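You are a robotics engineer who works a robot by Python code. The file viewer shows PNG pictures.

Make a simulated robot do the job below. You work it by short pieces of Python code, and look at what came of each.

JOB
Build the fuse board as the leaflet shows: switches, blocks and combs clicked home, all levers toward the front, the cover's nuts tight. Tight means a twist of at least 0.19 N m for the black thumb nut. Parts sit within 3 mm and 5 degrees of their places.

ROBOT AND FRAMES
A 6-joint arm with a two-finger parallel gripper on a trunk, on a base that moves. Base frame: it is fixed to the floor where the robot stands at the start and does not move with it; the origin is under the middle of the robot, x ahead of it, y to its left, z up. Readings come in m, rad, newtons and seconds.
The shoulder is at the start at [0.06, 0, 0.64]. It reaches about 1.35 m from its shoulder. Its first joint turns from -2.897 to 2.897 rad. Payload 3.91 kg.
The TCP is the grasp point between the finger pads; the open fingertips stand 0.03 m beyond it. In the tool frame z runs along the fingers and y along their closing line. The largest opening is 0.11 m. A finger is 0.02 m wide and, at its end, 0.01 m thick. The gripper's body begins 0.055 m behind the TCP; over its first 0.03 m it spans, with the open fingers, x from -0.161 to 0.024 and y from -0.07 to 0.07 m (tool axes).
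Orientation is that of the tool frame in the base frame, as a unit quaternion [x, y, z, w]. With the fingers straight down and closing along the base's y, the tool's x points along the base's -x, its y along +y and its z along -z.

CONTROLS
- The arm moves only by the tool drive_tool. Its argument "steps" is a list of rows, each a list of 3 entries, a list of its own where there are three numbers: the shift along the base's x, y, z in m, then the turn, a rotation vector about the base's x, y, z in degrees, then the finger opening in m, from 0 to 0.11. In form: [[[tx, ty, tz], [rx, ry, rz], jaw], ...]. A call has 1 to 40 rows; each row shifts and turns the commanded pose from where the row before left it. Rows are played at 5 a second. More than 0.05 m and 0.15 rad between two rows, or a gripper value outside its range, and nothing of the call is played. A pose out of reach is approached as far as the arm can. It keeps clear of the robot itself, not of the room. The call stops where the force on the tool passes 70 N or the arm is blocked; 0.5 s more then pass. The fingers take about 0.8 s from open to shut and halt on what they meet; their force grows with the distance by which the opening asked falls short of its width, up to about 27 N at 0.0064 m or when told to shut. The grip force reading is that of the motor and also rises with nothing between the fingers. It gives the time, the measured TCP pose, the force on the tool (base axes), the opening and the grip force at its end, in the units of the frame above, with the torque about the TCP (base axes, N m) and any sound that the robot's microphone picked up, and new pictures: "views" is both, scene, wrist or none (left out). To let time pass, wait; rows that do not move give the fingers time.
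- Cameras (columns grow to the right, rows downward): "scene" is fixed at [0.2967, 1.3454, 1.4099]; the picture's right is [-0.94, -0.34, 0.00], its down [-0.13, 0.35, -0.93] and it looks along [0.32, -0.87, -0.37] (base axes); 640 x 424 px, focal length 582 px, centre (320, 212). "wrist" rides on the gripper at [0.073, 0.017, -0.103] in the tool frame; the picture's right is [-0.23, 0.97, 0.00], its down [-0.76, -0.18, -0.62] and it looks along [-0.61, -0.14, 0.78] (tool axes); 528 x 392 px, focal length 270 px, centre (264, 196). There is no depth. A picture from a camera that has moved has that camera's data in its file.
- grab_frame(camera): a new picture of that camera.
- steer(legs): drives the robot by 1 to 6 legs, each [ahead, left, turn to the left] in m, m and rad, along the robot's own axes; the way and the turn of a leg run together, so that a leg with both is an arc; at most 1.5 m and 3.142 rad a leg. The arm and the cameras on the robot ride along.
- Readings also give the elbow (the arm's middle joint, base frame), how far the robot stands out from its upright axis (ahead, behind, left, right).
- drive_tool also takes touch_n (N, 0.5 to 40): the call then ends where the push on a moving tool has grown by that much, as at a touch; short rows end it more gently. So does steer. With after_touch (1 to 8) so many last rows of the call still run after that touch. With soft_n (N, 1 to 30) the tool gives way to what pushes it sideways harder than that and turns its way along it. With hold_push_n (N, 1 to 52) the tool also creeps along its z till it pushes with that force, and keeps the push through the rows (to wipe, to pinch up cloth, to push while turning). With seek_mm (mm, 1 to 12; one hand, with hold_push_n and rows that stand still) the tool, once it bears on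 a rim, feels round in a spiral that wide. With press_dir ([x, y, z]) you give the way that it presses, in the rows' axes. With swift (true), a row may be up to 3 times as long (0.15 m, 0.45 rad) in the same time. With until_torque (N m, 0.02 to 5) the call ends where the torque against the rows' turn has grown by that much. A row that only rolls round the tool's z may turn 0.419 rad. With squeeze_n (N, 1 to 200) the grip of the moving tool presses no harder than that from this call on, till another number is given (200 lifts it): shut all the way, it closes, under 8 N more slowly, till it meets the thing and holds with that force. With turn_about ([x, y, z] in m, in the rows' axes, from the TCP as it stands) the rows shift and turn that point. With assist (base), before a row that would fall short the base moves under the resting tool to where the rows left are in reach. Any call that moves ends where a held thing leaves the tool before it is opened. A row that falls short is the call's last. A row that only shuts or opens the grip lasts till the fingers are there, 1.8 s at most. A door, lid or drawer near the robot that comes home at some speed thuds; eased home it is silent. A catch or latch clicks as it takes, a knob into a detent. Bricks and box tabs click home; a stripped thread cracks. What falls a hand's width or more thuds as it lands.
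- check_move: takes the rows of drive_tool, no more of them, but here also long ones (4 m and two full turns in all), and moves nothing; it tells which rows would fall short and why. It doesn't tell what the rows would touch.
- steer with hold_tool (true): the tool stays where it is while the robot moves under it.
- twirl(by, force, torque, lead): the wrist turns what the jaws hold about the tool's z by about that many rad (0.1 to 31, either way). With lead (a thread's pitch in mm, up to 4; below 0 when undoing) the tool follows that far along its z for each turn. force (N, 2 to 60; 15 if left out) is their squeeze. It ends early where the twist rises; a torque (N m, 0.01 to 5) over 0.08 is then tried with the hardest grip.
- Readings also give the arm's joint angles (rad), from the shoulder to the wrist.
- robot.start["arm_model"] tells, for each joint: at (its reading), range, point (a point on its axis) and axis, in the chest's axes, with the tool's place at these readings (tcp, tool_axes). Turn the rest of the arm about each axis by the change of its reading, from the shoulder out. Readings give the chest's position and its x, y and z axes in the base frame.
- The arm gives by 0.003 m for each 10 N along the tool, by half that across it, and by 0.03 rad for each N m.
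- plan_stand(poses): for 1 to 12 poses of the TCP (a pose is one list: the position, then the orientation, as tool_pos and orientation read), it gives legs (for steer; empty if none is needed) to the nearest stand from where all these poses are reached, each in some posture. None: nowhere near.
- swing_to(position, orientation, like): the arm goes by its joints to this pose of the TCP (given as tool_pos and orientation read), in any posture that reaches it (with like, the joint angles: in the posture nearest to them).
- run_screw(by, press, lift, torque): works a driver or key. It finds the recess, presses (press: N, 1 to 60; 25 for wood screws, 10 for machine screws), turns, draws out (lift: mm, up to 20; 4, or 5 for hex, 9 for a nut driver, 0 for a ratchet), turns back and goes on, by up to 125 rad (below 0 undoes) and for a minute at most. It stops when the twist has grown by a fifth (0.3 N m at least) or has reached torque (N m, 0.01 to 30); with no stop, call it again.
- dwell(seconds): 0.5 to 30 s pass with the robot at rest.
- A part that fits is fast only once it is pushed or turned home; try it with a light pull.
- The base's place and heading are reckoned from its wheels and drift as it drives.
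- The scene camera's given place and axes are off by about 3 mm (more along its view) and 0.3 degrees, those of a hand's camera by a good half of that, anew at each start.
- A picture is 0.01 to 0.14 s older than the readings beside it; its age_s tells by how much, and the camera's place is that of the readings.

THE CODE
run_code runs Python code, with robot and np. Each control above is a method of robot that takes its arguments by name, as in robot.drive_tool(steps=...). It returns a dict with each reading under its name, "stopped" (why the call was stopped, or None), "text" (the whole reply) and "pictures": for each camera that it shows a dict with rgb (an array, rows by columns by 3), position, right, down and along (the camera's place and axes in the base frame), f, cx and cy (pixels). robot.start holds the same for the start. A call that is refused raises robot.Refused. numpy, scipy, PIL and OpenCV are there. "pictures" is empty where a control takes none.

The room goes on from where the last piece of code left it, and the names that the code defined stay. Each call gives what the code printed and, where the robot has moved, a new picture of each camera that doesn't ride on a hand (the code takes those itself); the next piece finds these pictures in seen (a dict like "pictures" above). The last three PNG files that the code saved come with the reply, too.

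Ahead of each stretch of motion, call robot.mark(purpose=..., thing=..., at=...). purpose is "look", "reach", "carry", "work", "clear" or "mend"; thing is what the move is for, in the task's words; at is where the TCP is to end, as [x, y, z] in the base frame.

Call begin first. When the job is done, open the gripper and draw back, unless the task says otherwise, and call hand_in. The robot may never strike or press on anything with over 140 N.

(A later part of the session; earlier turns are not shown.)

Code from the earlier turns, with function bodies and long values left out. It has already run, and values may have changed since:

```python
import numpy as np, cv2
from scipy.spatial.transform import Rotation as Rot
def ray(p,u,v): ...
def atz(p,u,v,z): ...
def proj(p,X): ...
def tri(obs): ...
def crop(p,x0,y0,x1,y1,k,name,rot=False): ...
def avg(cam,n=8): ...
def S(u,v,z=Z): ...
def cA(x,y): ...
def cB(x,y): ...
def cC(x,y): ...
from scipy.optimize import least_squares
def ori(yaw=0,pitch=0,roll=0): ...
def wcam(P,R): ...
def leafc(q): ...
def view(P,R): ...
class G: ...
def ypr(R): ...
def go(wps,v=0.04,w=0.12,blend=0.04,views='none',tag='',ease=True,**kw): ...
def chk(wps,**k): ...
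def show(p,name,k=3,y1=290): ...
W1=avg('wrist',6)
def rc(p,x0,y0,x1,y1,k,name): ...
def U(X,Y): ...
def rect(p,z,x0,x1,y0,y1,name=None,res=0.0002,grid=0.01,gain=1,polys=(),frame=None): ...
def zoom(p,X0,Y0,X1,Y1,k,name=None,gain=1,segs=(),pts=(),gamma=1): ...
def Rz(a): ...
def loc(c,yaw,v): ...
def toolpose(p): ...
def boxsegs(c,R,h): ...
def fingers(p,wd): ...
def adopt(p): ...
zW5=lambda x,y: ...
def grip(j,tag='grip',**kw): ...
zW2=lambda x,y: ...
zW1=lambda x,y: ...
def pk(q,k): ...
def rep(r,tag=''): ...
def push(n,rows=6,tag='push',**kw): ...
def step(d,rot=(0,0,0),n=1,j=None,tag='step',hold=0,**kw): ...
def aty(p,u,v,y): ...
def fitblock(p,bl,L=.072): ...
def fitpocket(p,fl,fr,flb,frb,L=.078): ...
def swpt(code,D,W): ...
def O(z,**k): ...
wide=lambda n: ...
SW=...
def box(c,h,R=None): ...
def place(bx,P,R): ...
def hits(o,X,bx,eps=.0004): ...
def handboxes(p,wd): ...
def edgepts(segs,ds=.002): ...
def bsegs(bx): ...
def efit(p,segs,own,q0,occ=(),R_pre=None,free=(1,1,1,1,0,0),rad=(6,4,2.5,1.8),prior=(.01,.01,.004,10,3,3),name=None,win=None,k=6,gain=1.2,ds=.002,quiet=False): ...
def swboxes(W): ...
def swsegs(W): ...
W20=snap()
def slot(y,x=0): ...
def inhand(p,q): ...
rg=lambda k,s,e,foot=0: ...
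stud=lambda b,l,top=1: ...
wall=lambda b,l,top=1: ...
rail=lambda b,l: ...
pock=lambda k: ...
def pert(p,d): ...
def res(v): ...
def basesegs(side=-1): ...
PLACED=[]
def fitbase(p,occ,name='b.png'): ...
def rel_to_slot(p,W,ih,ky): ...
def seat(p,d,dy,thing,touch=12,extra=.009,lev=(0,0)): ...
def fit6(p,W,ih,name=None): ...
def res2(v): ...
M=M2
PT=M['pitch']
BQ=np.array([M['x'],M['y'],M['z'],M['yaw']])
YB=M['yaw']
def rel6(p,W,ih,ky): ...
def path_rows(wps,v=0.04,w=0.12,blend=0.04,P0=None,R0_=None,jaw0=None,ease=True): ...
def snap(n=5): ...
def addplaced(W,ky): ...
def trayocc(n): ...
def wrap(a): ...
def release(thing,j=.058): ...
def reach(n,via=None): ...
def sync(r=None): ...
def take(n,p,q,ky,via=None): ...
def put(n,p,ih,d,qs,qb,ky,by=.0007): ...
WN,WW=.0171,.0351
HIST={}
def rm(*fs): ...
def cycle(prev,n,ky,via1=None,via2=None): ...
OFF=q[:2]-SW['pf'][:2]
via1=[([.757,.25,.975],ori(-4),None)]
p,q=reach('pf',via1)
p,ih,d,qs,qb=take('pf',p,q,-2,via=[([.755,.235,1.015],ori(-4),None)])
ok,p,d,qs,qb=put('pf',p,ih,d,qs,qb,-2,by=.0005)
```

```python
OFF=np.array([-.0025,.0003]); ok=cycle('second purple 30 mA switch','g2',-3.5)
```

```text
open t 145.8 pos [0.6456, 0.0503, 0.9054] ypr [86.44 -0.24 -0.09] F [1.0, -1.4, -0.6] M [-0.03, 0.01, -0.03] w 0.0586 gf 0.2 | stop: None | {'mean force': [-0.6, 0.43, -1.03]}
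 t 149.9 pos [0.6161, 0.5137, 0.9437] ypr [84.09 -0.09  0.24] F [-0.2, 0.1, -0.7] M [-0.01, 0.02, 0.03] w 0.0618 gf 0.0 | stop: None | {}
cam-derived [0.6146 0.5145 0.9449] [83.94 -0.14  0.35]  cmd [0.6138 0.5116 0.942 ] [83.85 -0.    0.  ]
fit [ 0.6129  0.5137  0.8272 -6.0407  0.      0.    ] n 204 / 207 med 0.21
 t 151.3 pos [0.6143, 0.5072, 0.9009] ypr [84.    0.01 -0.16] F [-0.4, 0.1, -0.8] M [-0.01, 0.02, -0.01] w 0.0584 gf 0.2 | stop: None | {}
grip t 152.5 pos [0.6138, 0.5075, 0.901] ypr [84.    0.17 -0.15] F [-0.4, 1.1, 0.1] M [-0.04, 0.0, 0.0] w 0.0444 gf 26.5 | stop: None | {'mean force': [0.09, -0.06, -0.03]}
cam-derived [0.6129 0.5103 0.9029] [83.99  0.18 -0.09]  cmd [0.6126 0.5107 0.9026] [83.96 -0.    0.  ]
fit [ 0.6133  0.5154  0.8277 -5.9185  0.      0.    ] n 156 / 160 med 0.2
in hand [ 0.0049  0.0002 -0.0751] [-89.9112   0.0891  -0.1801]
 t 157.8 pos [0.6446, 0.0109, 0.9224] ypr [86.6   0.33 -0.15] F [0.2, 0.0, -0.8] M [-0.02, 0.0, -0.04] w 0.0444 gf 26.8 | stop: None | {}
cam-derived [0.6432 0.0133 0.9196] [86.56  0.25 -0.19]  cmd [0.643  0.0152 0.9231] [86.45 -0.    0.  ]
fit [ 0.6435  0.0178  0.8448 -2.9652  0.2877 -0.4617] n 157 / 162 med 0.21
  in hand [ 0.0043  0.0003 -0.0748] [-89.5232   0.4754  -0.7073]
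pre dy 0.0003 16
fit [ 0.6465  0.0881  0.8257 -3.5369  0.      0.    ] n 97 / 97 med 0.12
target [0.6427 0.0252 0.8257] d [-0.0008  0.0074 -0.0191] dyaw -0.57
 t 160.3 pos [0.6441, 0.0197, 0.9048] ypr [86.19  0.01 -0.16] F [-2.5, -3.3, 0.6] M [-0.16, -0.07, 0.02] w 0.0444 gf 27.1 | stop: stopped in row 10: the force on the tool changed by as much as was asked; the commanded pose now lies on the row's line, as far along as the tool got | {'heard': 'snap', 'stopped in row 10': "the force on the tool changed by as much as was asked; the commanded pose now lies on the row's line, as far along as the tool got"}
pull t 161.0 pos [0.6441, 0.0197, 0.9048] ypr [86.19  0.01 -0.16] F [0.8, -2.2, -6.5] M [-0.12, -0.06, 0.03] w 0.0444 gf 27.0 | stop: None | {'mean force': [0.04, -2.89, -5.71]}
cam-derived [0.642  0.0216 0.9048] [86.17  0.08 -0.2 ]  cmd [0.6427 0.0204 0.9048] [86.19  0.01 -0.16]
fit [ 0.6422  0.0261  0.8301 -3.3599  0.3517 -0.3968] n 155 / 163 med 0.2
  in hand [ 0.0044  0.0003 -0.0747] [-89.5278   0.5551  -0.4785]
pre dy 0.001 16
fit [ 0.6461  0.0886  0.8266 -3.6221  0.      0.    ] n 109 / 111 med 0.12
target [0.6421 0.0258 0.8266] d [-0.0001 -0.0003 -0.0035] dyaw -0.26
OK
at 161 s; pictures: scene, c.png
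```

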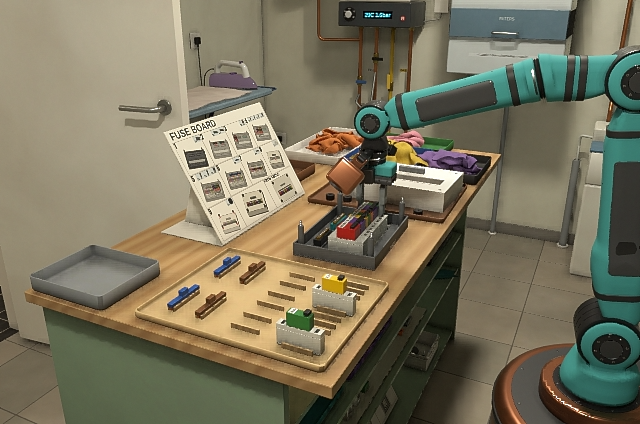

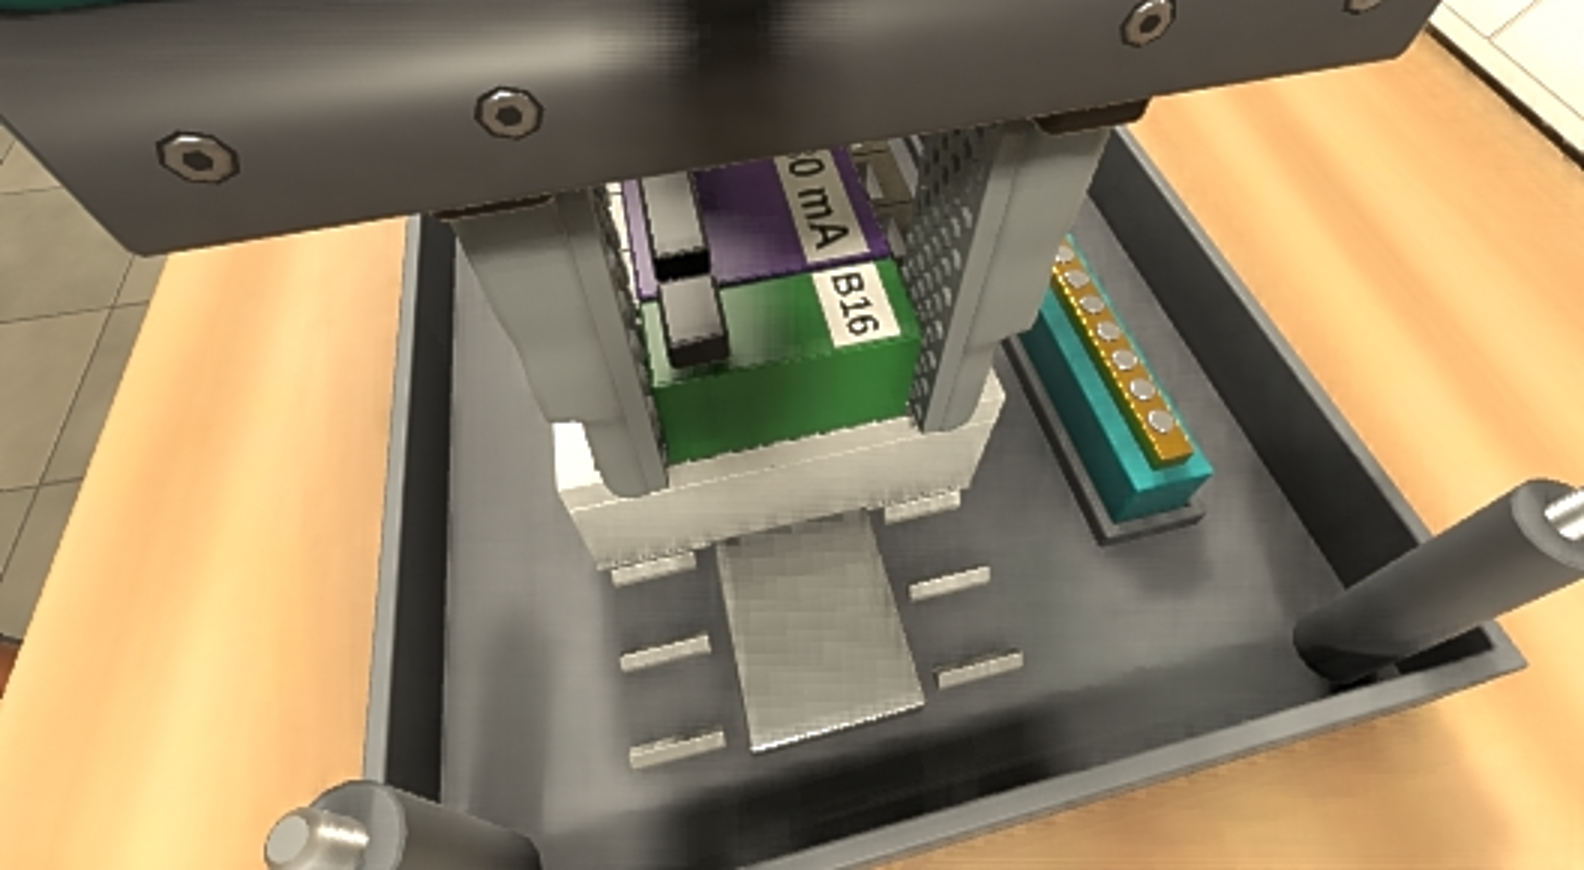

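```python
ok=cycle('green B16 switch','g1',-4.5)
```

```text
open t 162.0 pos [0.6436, 0.0202, 0.9048] ypr [86.19  0.08 -0.08] F [-1.7, 0.4, -0.6] M [-0.03, 0.03, 0.0] w 0.0583 gf 0.0 | stop: None | {'mean force': [0.04, 0.26, -1.39]}
 t 166.5 pos [0.6197, 0.5588, 0.9445] ypr [84.16 -0.09  0.24] F [-0.3, 0.1, 0.2] M [-0.01, 0.01, -0.03] w 0.0615 gf 0.1 | stop: None | {}
cam-derived [0.619  0.5584 0.9464] [84.03 -0.16  0.2 ]  cmd [0.6187 0.5581 0.942 ] [84.23 -0.    0.  ]
fit [ 0.6181  0.5577  0.8276 -5.884   0.      0.    ] n 205 / 207 med 0.2
 t 167.8 pos [0.6173, 0.5542, 0.9017] ypr [84.    0.01 -0.16] F [-0.1, 0.1, 0.6] M [0.0, 0.03, 0.01] w 0.058 gf 0.0 | stop: None | {}
grip t 168.7 pos [0.6175, 0.5544, 0.902] ypr [84. -0.  0.] F [-0.5, 0.1, 2.0] M [0.06, -0.03, 0.01] w 0.0441 gf 27.3 | stop: None | {'mean force': [-0.24, 0.12, 0.56]}
cam-derived [0.618  0.5554 0.902 ] [84.01 -0.03 -0.08]  cmd [0.6178 0.5547 0.9029] [84.12 -0.    0.  ]
fit [ 0.6183  0.5592  0.8267 -5.7266  0.      0.    ] n 156 / 162 med 0.24
in hand [ 0.0038  0.0002 -0.0753] [-89.7316   0.08     0.0262]
 t 174.1 pos [0.6418, -0.0037, 0.9232] ypr [86.76 -0.    0.  ] F [0.9, 1.0, -1.2] M [-0.01, -0.02, -0.01] w 0.0441 gf 26.9 | stop: None | {}
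cam-derived [ 0.6411 -0.0018  0.9226] [86.8  -0.01 -0.  ]  cmd [ 0.6419 -0.0017  0.9232] [86.45 -0.    0.  ]
fit [ 0.641   0.0019  0.8479 -3.3966  0.1087  0.1358] n 141 / 161 med 0.17
  in hand [ 0.0037  0.0003 -0.0747] [-90.1985   0.1131   0.146 ]
pre dy 0.001 8
fit [ 0.6471  0.0885  0.8265 -3.6073  0.      0.    ] n 73 / 75 med 0.19
target [0.642  0.0078 0.8265] d [ 0.001   0.0059 -0.0214] dyaw -0.21
 t 176.5 pos [0.6432, 0.0026, 0.906] ypr [86.44 -0.24 -0.09] F [-3.8, -4.4, 1.5] M [-0.03, 0.0, -0.12] w 0.0441 gf 26.6 | stop: stopped in row 9: the force on the tool changed by as much as was asked; the commanded pose now lies on the row's line, as far along as the tool got | {'heard': 'snap', 'stopped in row 9': "the force on the tool changed by as much as was asked; the commanded pose now lies on the row's line, as far along as the tool got"}
pull t 177.2 pos [0.6433, 0.0026, 0.906] ypr [86.44 -0.24 -0.09] F [-6.7, -4.7, -6.6] M [-0.03, -0.05, -0.13] w 0.0441 gf 27.1 | stop: None | {'mean force': [-6.81, -4.55, -5.79]}
cam-derived [0.6419 0.004  0.906 ] [86.55 -0.1  -0.05]  cmd [0.6419 0.0033 0.906 ] [86.44 -0.24 -0.09]
fit [ 0.6419  0.0075  0.8313 -3.2288  0.2352 -0.062 ] n 146 / 163 med 0.25
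  in hand [ 0.0036  0.0002 -0.0747] [-89.775    0.2842   0.0366]
pre dy 0.0005 8
fit [ 0.6469  0.0882  0.8265 -3.5839  0.      0.    ] n 72 / 75 med 0.21
target [0.6419 0.0074 0.8265] d [-0.     -0.0001 -0.0047] dyaw -0.36
OK
at 177 s; pictures: scene, c.png
```

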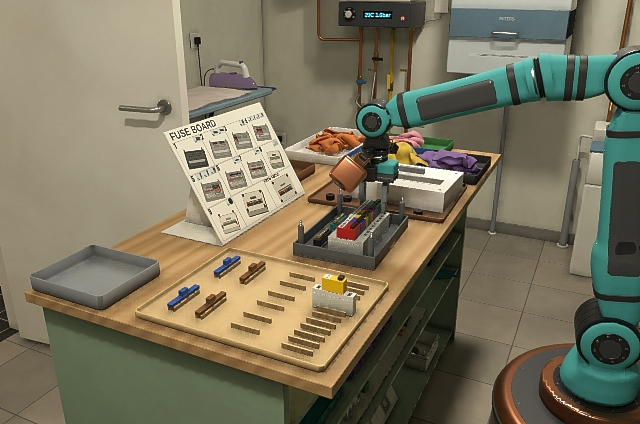

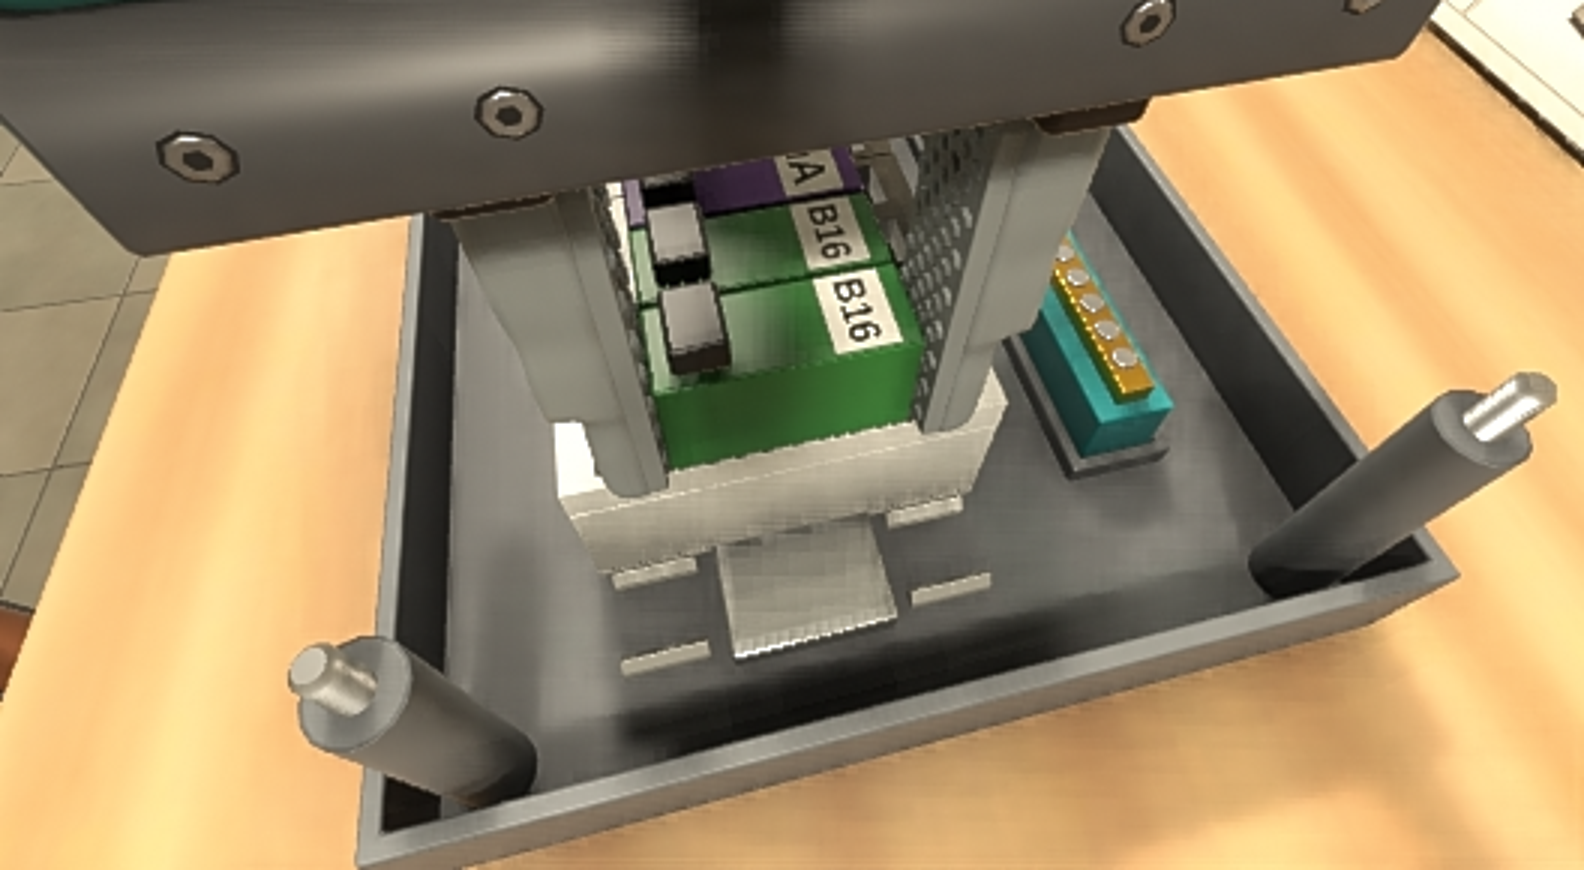

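```python
release('green B16 switch')
p,q=reach('y1'); HIST['y1_hover']=p
assert np.linalg.norm(q[:2]-SW['y1'][:2]-OFF)<.006 and abs(q[2]-.827)<.003
p,ih,d,qs,qb=take('y1',p,q,-5.5)
```

```text
open t 178.7 pos [0.6429, 0.0045, 0.9046] ypr [86.44 -0.24 -0.09] F [0.5, -0.6, -1.2] M [-0.04, 0.0, 0.01] w 0.0581 gf 0.2 | stop: None | {'mean force': [-0.04, -0.9, 0.6]}
 t 182.9 pos [0.6065, 0.4155, 0.9453] ypr [84.    0.17 -0.15] F [-0.3, -0.4, -0.1] M [0.04, -0.02, 0.0] w 0.0612 gf 0.1 | stop: None | {}
cam-derived [0.6049 0.4181 0.9465] [83.96  0.22 -0.15]  cmd [0.6039 0.4182 0.942 ] [83.78 -0.    0.  ]
fit [ 0.6035  0.4221  0.8272 -6.1442  0.      0.    ] n 199 / 202 med 0.26
 t 184.3 pos [0.6037, 0.4174, 0.9017] ypr [83.92 -0.08 -0.09] F [0.0, 0.2, 0.2] M [0.01, -0.01, 0.01] w 0.0581 gf 0.0 | stop: None | {}
grip t 185.3 pos [0.604, 0.4174, 0.9016] ypr [83.84 -0.17  0.15] F [-0.1, 0.5, 0.0] M [-0.01, -0.01, 0.0] w 0.0444 gf 26.8 | stop: None | {'mean force': [0.04, 0.09, 0.12]}
cam-derived [0.6012 0.4184 0.9025] [83.97 -0.22  0.14]  cmd [0.6032 0.4192 0.9026] [83.86 -0.    0.  ]
fit [ 0.6014  0.4214  0.827  -5.516   0.      0.    ] n 159 / 163 med 0.2
in hand [ 0.0033 -0.0001 -0.0755] [-89.4877  -0.145    0.2205]
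 t 190.1 pos [0.643, -0.0208, 0.9246] ypr [86.11  0.07  0.25] F [0.1, -0.9, -1.7] M [-0.02, 0.01, -0.02] w 0.0444 gf 26.3 | stop: None | {}
cam-derived [ 0.6406 -0.0193  0.9252] [85.99  0.1   0.25]  cmd [ 0.6406 -0.0191  0.9234] [86.45 -0.    0.  ]
fit [ 0.6405 -0.0165  0.8496 -3.5116  0.2444 -0.4885] n 158 / 164 med 0.2
  in hand [ 0.0026  0.     -0.0755] [-89.4994  -0.0009  -0.5888]
numpy/_core/fromnumeric.py:3860: RuntimeWarning: Mean of empty slice.
  return _methods._mean(a, axis=axis, dtype=dtype,
numpy/_core/_methods.py:144: RuntimeWarning: invalid value encountered in scalar divide
  ret = ret.dtype.type(ret / rcount)
pre dy -0.007 0
fit [ 0.6472  0.0802  0.8265 -4.9383  0.      0.    ] n 30 / 45 med 0.26
target [ 0.6387 -0.0184  0.8265] d [-0.0018 -0.0019 -0.0232] dyaw -1.43
at 190 s; pictures: scene, c.png, a.png, b.png
```

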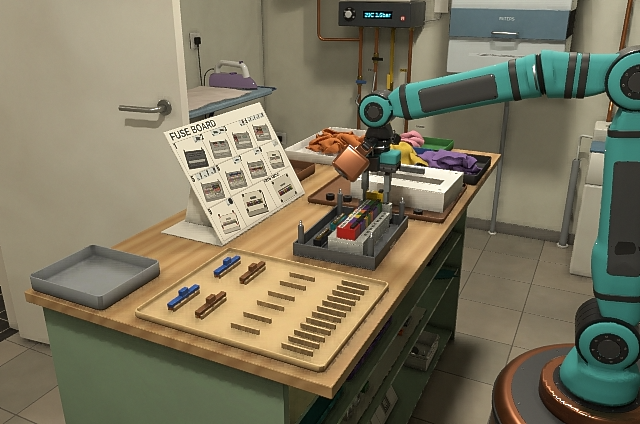

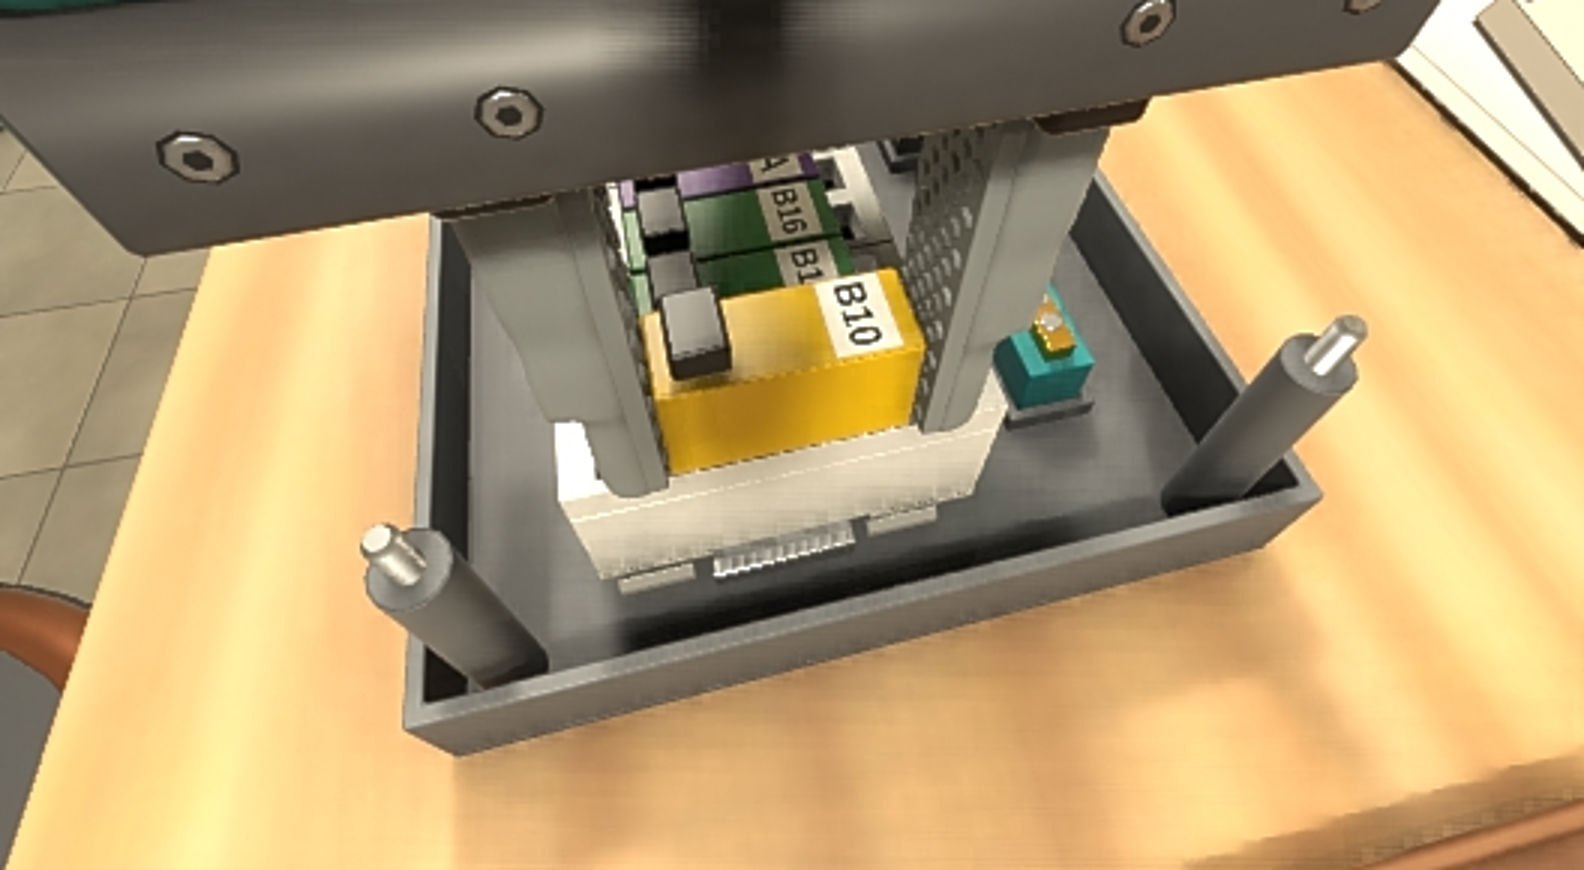

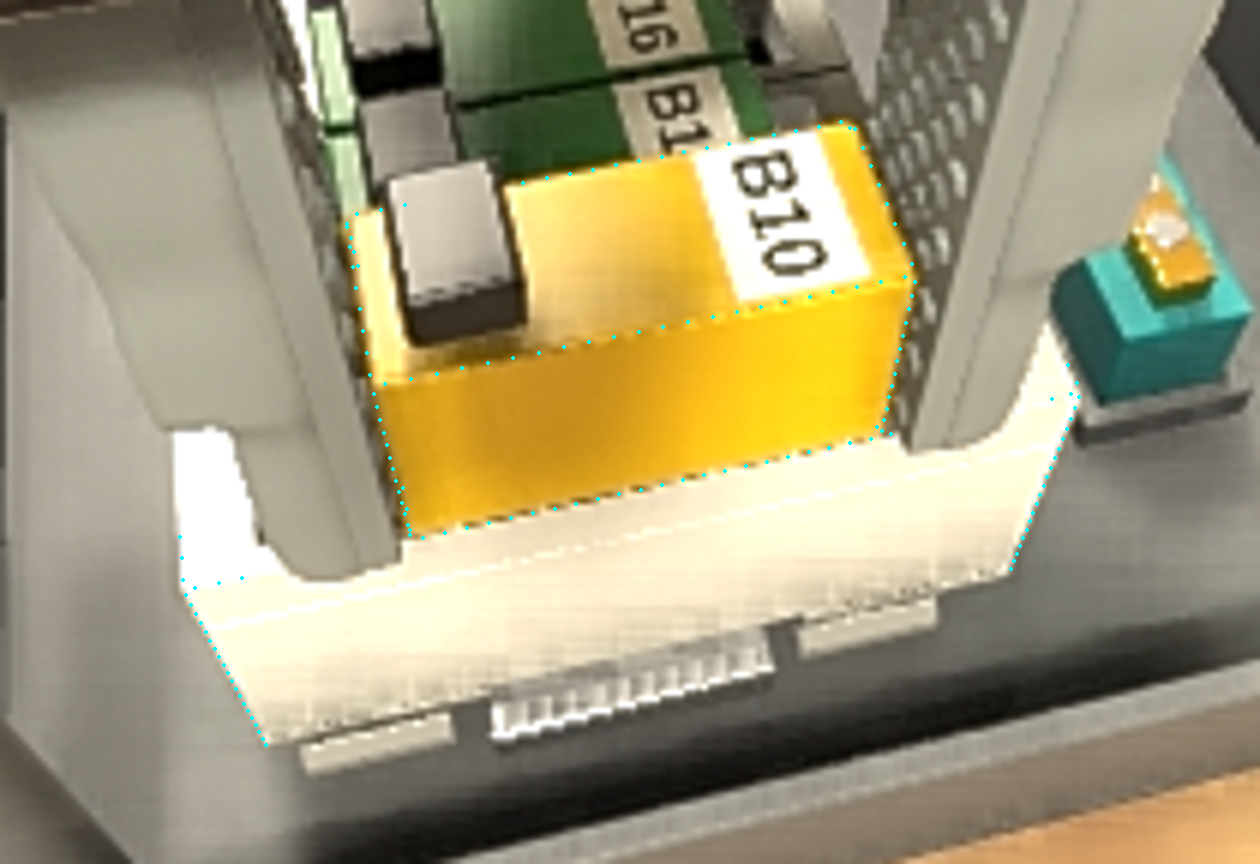

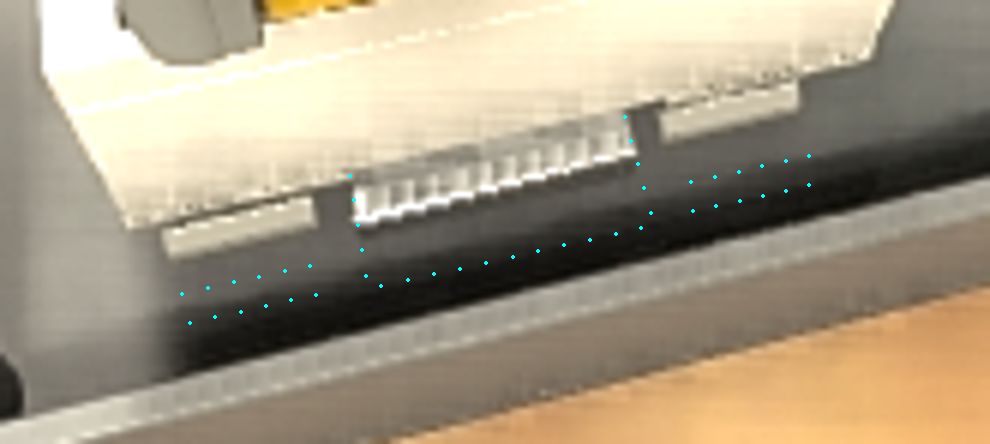

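```python
def wallsegs():
    f,b,y,z=M['wf'],M['wb'],M['wy'],M['wz']
    return [np.array([[f,-y,z],[f,y,z]]),np.array([[b,-y,z],[b,y,z]])]
own=place(swboxes(WN),qs[:3],Rot.from_euler('ZYX',qs[3:],degrees=True)); occ=handboxes(p,.045)+own+PLACED
q1=efit(p,wallsegs(),[],BQ,occ=occ,free=(1,0,0,1,0,0),rad=(3,2),ds=.004)
for dy0 in (0,.0008):
    q0=BQ.copy(); q0[0]=q1[0]; q0[1]+=dy0
    qb=efit(p,basesegs(),[],q0,occ=occ,free=(1,1,1,0,0,0),rad=(1.6,1.3),prior=(.003,.003,.0005,2,1,1),name='b.png',ds=.002)
    tgt=loc(qb[:3],qb[3],[0,-5.5*PT,0]); d=tgt-qs[:3]; print(tgt,d)
```

```text
fit [ 0.6481  0.0879  0.8264 -3.741   0.      0.    ] n 36 / 43 med 0.75
fit [ 0.6493  0.0888  0.8264 -3.5492  0.      0.    ] n 54 / 59 med 0.3
[ 0.6432 -0.01    0.8264] [ 0.0027  0.0066 -0.0232]
fit [ 0.6494  0.0888  0.8264 -3.5492  0.      0.    ] n 52 / 59 med 0.29
[ 0.6432 -0.01    0.8264] [ 0.0028  0.0066 -0.0232]
at 190 s; pictures: b.png
```

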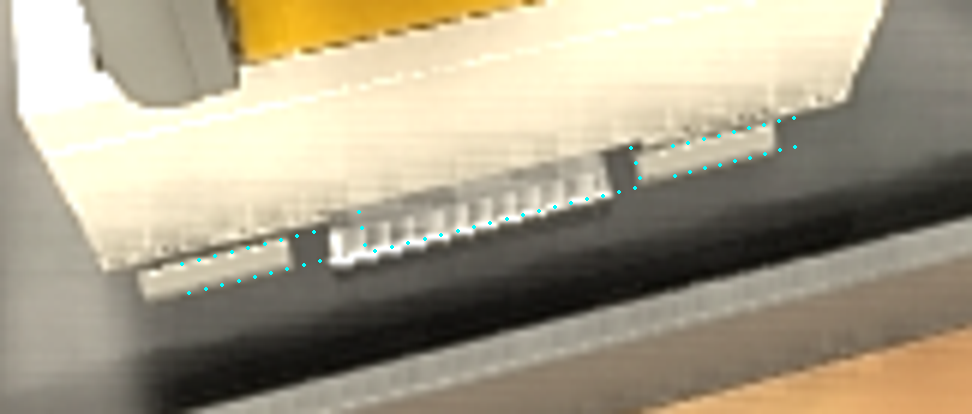

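```python
q0=BQ.copy(); q0[:2]=[.646,.089]
qb=efit(p,basesegs(),[],q0,occ=occ,free=(1,1,1,0,0,0),rad=(1.6,1.3),prior=(.003,.003,.0005,2,1,1),name='b.png',ds=.0015)
tgt=loc(qb[:3],qb[3],[0,-5.5*PT,0]); d=tgt-qs[:3]; print(tgt,d)
n0=loc(qb[:3],qb[3],[0,-3.5*PT,.0035]); print(n0)
qn=efit(p,swsegs(WN),swboxes(WN),[*n0,YB],occ=handboxes(p,.045)+own+PLACED[-3:],free=(1,1,0,0,0,0),rad=(2,1.5),ds=.001)
```

```text
fit [ 0.6454  0.089   0.8265 -3.5492  0.      0.    ] n 62 / 66 med 0.22
[ 0.6393 -0.0097  0.8265] [-0.0012  0.0068 -0.0232]
[0.6415 0.0262 0.83  ]
fit [ 0.6415  0.0271  0.83   -3.5492  0.      0.    ] n 129 / 155 med 0.41
at 190 s; pictures: b.png
```

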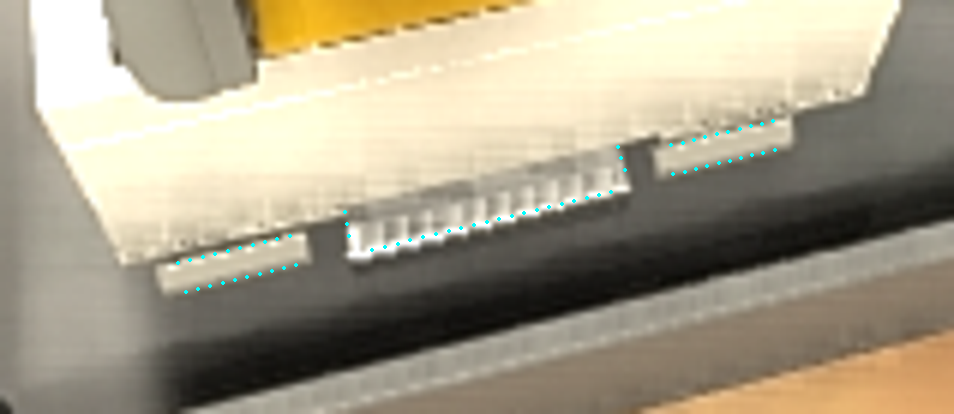

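```python
import warnings; warnings.filterwarnings('ignore')
ok,p,d,qs,qb=put('y1',p,ih,d,qs,qb,-5.5,by=.0003); HIST['y1_set']=p; rm('a.png','b.png')
zA=zoom(W20,0,200,840,640,6,'a.png',gamma=1.3)
S3=avg('scene',10); crop(S3,160,250,280,325,13,'b.png')
```

```text
t 192.4 pos [0.6423, -0.0132, 0.9046] ypr [86.27 -0.08 -0.08] F [-2.8, -4.4, 1.2] M [-0.05, 0.05, 0.01] w 0.0444 gf 27.5 | stop: stopped in row 9: the force on the tool changed by as much as was asked; the commanded pose now lies on the row's line, as far along as the tool got | {'heard': 'snap', 'stopped in row 9': "the force on the tool changed by as much as was asked; the commanded pose now lies on the row's line, as far along as the tool got"}
pull t 193.1 pos [0.6423, -0.0132, 0.9046] ypr [86.27 -0.08 -0.08] F [-0.5, -7.2, -7.3] M [-0.06, 0.01, 0.07] w 0.0444 gf 27.2 | stop: None | {'mean force': [-0.9, -6.79, -6.0]}
cam-derived [ 0.6406 -0.0135  0.9061] [86.33 -0.04 -0.1 ]  cmd [ 0.6409 -0.0125  0.9046] [86.27 -0.08 -0.08]
fit [ 0.6406 -0.011   0.8305 -3.19    0.1798 -0.7341] n 155 / 165 med 0.16
  in hand [ 0.0025  0.0003 -0.0756] [-89.5242   0.2757  -0.6956]
pre dy -0.007 0
fit [ 0.6462  0.0816  0.8264 -3.5076  0.      0.    ] n 25 / 43 med 0.3
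target [ 0.6402 -0.0172  0.8264] d [-0.0004 -0.0061 -0.004 ] dyaw -0.32
OK
at 193 s; pictures: scene, c.png, a.png, b.png
```

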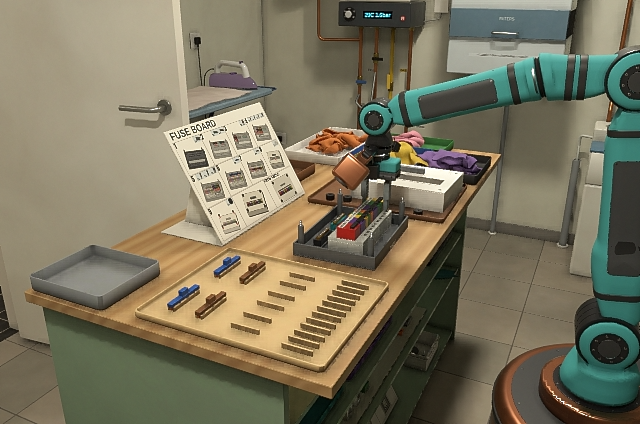

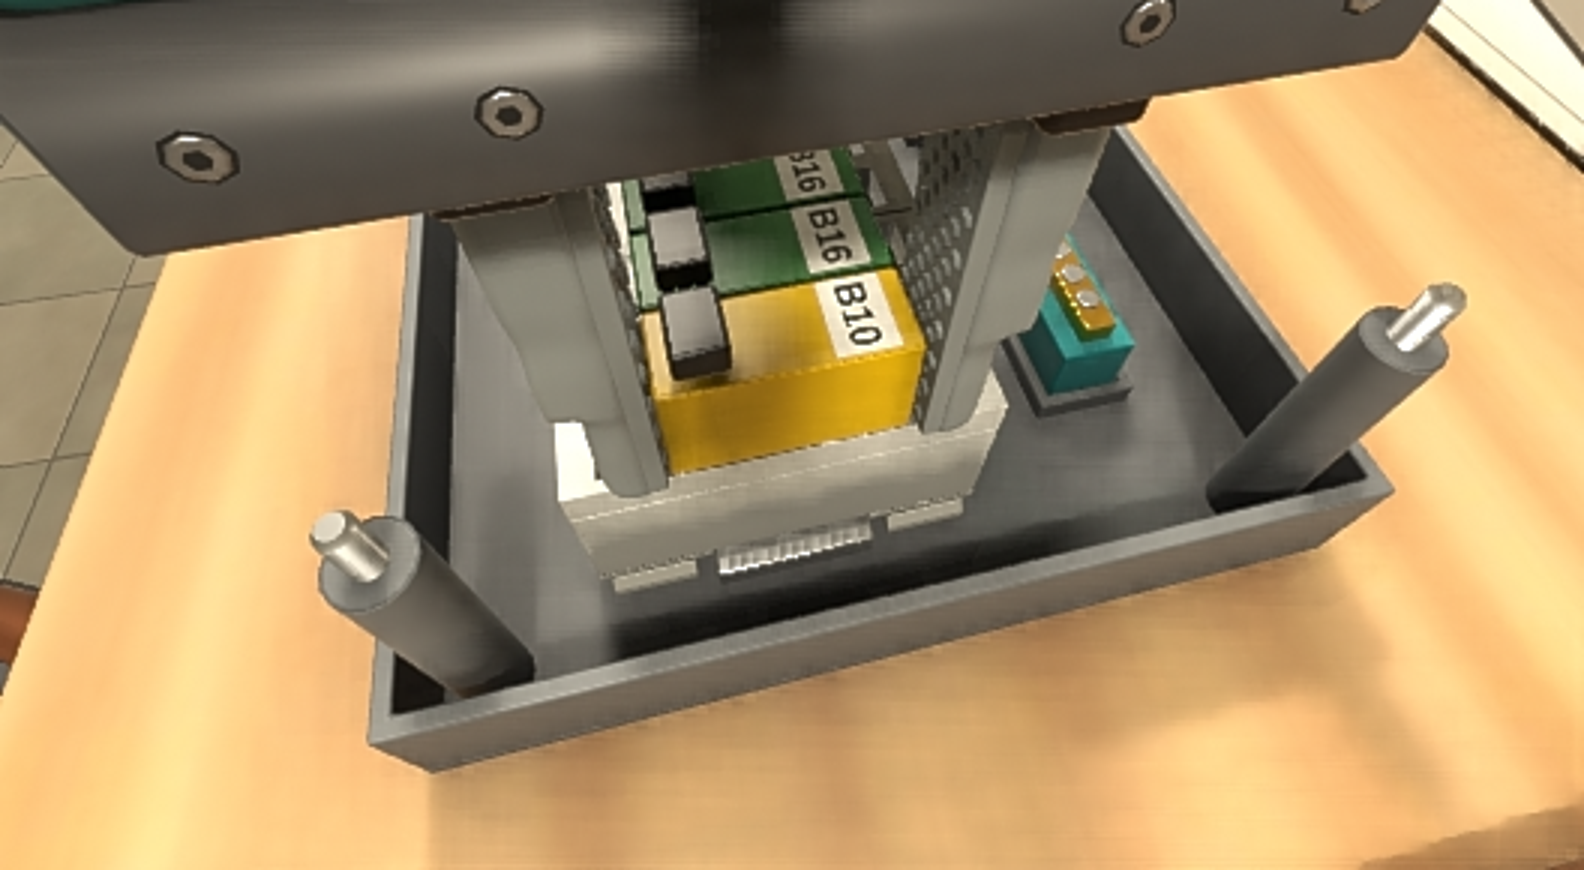

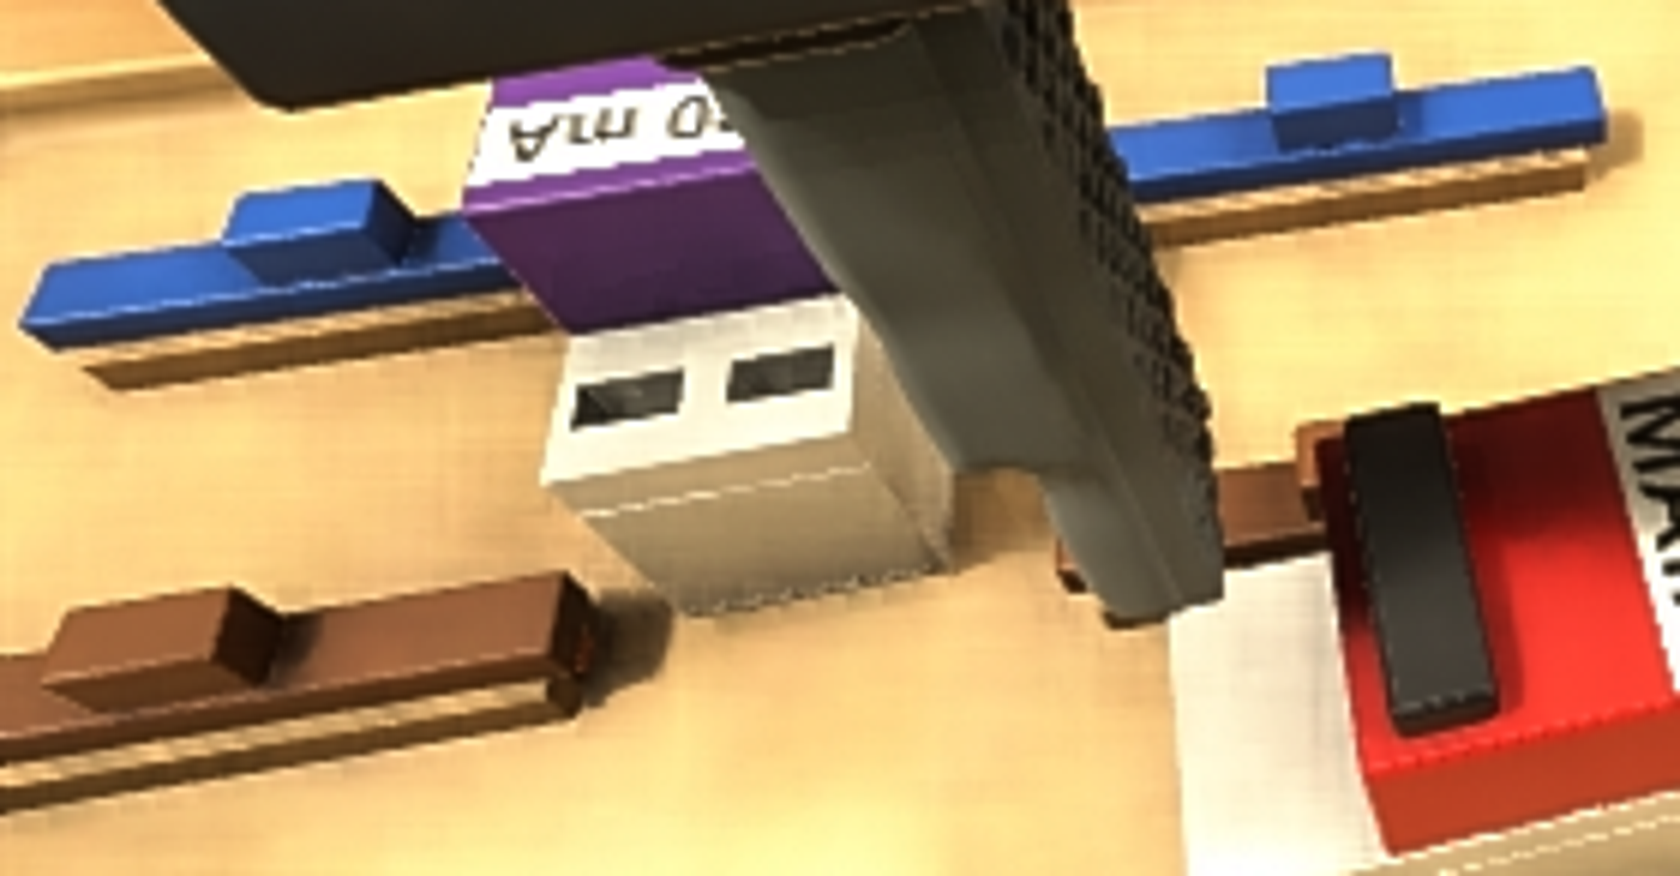

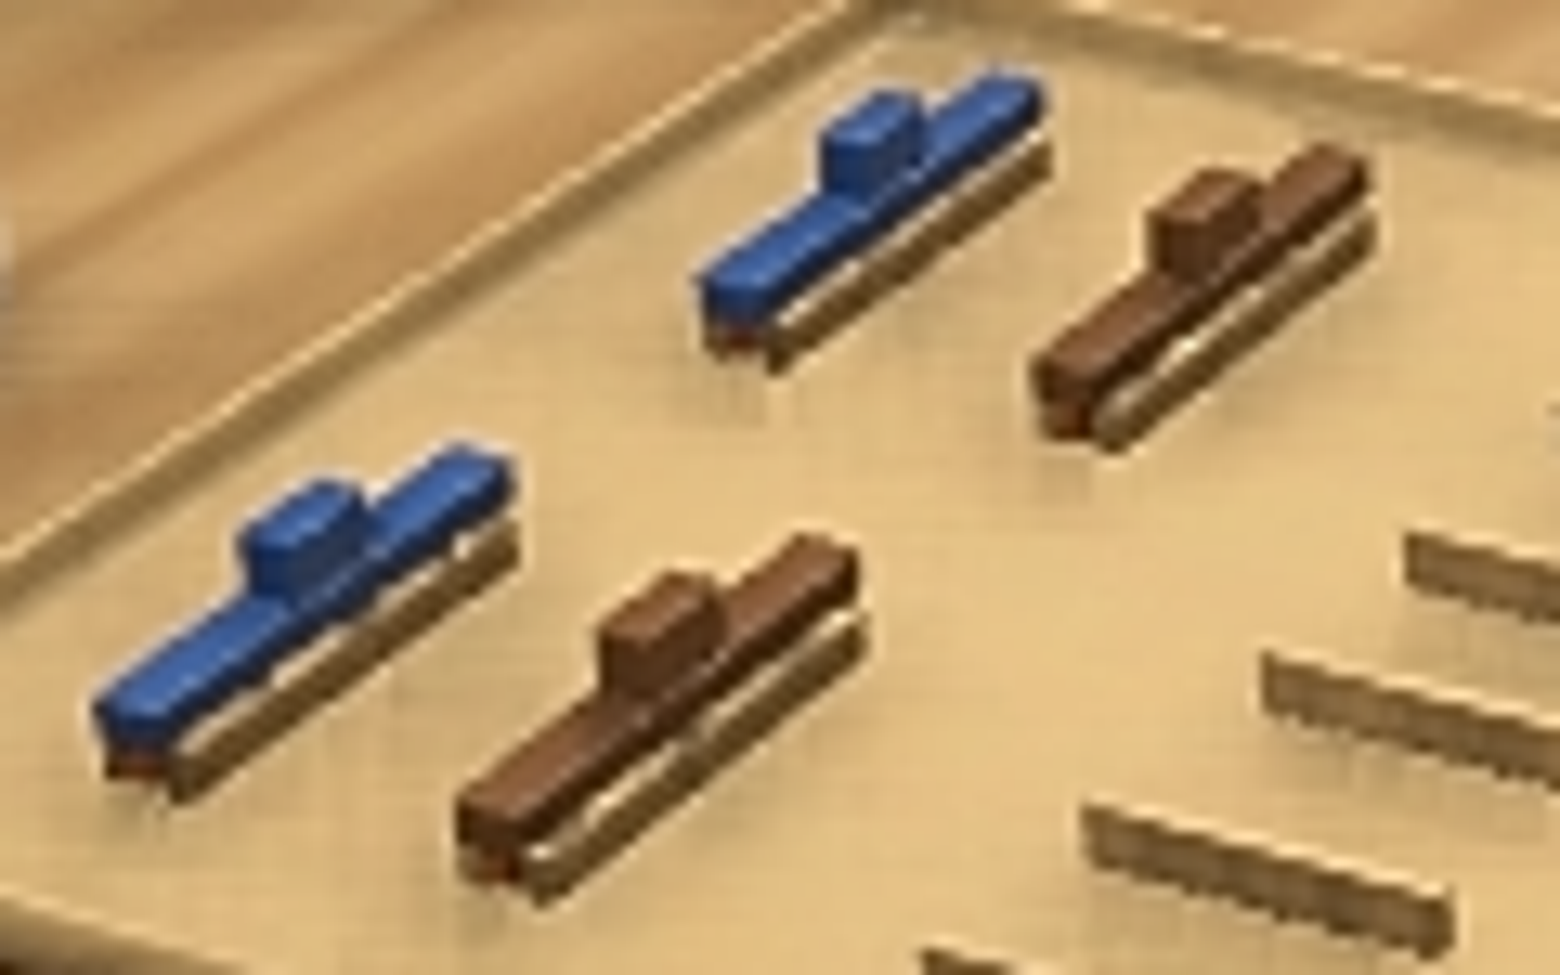

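```python
z1=lambda x,y:(528-147-x/8,290-47-y/8)
# code: level (t bar top,b bar bottom,n tab top,m tab foot), B far/F near, L/R
def cpt(c,v):
    L,Wd,h,l,w,H=v; tab=c[0] in 'nm'
    return np.array([(w if tab else Wd)/2*(1 if c[1]=='B' else -1),(l if tab else L)/2*(1 if c[2]=='L' else -1),{'t':0,'m':0,'b':-h,'n':H}[c[0]]])
ph=HIST['pf_hover']
co=[(W20,'bL',O(zA,tBL=(50,265),tFL=(19,325),bFL=(52,352),nBL=(241,193),nBR=(378,177),nFR=(361,221),nFL=(222,238),mFL=(258,284),mFR=(400,265))),
(W20,'bR',O(zA,tBR=(1593,66),tFR=(1606,112),bFR=(1603,142),nBL=(1267,67),nBR=(1389,52),nFR=(1396,97),nFL=(1270,111),mFL=(1277,152),mFR=(1397,135))),
(W20,'nL',O(zA,tBR=(563,570),tFR=(548,653),nBL=(69,606),nBR=(232,585),nFR=(211,656),nFL=(40,681),mFL=(90,712),mFR=(262,687))),
(W1,'bL',O(z1,tBL=(137,311),bFL=(142,366),tBR=(533,248),bFR=(540,302),nBL=(283,252),nBR=(370,238),mFL=(290,311),mFR=(382,299))),
(W1,'bR',O(z1,tBL=(815,203),bFL=(828,256),tBR=(1183,148),bFR=(1193,197))),
(W1,'nL',O(z1,tBL=(117,525),bFL=(125,590),tBR=(560,454),bFR=(565,517))),
(ph,'bR',O(U,tBR=(651,220),tFR=(685,216))),(ph,'nR',O(U,tBR=(834,196),tFR=(865,192),tFL=(935,398),tBL=(897,404),nBR=(862,243),nFR=(890,239),nFL=(906,286),nBL=(876,291))),
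(ph,'bL',O(U,tBR=(706,684),tFR=(753,676))),(ph,'nL',O(U,tBR=(972,630),tFR=(1017,620),nBR=(1040,779),nFR=(1083,771)))]
cn=['bL','bR','nL','nR']; cams=[W20,W1,ph]
def res(q):
    o=[]
    for p_,n,dd in co:
        i=cn.index(n); j=[id(c) for c in cams].index(id(p_)); dv=q[19+3*j:22+3*j]
        for c,uv in dd.items(): o+=list((proj(p_,loc([q[7+3*i],q[8+3*i],q[6]],q[9+3*i],cpt(c,q[:6]))-dv)-uv)/.4)
    return np.r_[o,q[19:]/.0012]
r=least_squares(res,np.r_[.088,.012,.006,.02,.01,.01,.84,.89,.49,-6,.88,.35,-6,.82,.5,-6,.81,.36,-6,np.zeros(9)],loss='soft_l1',x_scale='jac'); print(r.x[:7],np.std(r.fun),r.x[19:])
CB={n:r.x[7+3*i:10+3*i] for i,n in enumerate(cn)}; CD=r.x[:6].copy(); CZ=r.x[6]; print(CB)
```

```text
[0.0853 0.0111 0.0068 0.0188 0.009  0.0106 0.8438] 0.8789426879314198 [-0.0003  0.0006  0.0003 -0.0001 -0.0009 -0.0004  0.0004  0.0002  0.0001]
{'bL': array([ 0.8908,  0.4892, -5.9674]), 'bR': array([ 0.8749,  0.3413, -5.9968]), 'nL': array([ 0.8267,  0.4959, -6.2305]), 'nR': array([ 0.8116,  0.3482, -6.5789])}
at 193 s; pictures: none, as the robot has not moved
```

```python
def cboxes(): 
    L,Wd,h,l,w,H=CD; return [box([0,0,-h/2],[Wd/2,L/2,h/2]),box([0,0,H/2],[w/2,l/2,H/2])]
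def csegs(): return bsegs(cboxes())
CL={'bL':'second blue comb','bR':'first blue comb','nL':'second brown comb','nR':'first brown comb'}
def creach(n):
    x,y,a=CB[n]; off=.0035 if n[0]=='b' else -.0035; t=np.array([x,y])+Rz(a).apply([off,0,0])[:2]
    robot.mark(purpose='reach',thing=CL[n],at=[t[0],t[1],.876])
    r=go([([G.P[0],G.P[1],.962],None,None),([t[0],t[1],.955],ori(a),.038),([t[0],t[1],.902],None,None,.028)],blend=.03,w=.14)
    p=snap(); show(p,'c.png'); HIST[n+'_hover']=p
    q=efit(p,csegs(),cboxes(),[x,y,CZ,a],occ=handboxes(p,.038),prior=(.01,.01,.001,10,3,3),rad=(5,3,2,1.5),name='b.png',ds=.001)
    return p,q
release('yellow B10 switch',.056)
p,q=creach('bR')
```

```text
open t 194.6 pos [0.6403, -0.0134, 0.9062] ypr [86.27 -0.    0.  ] F [-0.1, -0.1, -0.1] M [0.01, -0.01, -0.02] w 0.056 gf 0.1 | stop: None | {'mean force': [1.13, -1.0, -0.12]}
 t 199.1 pos [0.8807, 0.3422, 0.9043] ypr [-5.85 -0.22 -0.13] F [0.5, 0.3, -0.2] M [0.01, -0.01, 0.0] w 0.0381 gf 0.1 | stop: None | {}
cam-derived [0.8805 0.342  0.9039] [-5.89 -0.21 -0.08]  cmd [0.8784 0.3409 0.902 ] [-6. -0.  0.]
fit [ 0.8761  0.3408  0.8447 -5.9195  0.      0.    ] n 347 / 353 med 0.2
at 199 s; pictures: scene, c.png, b.png
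```

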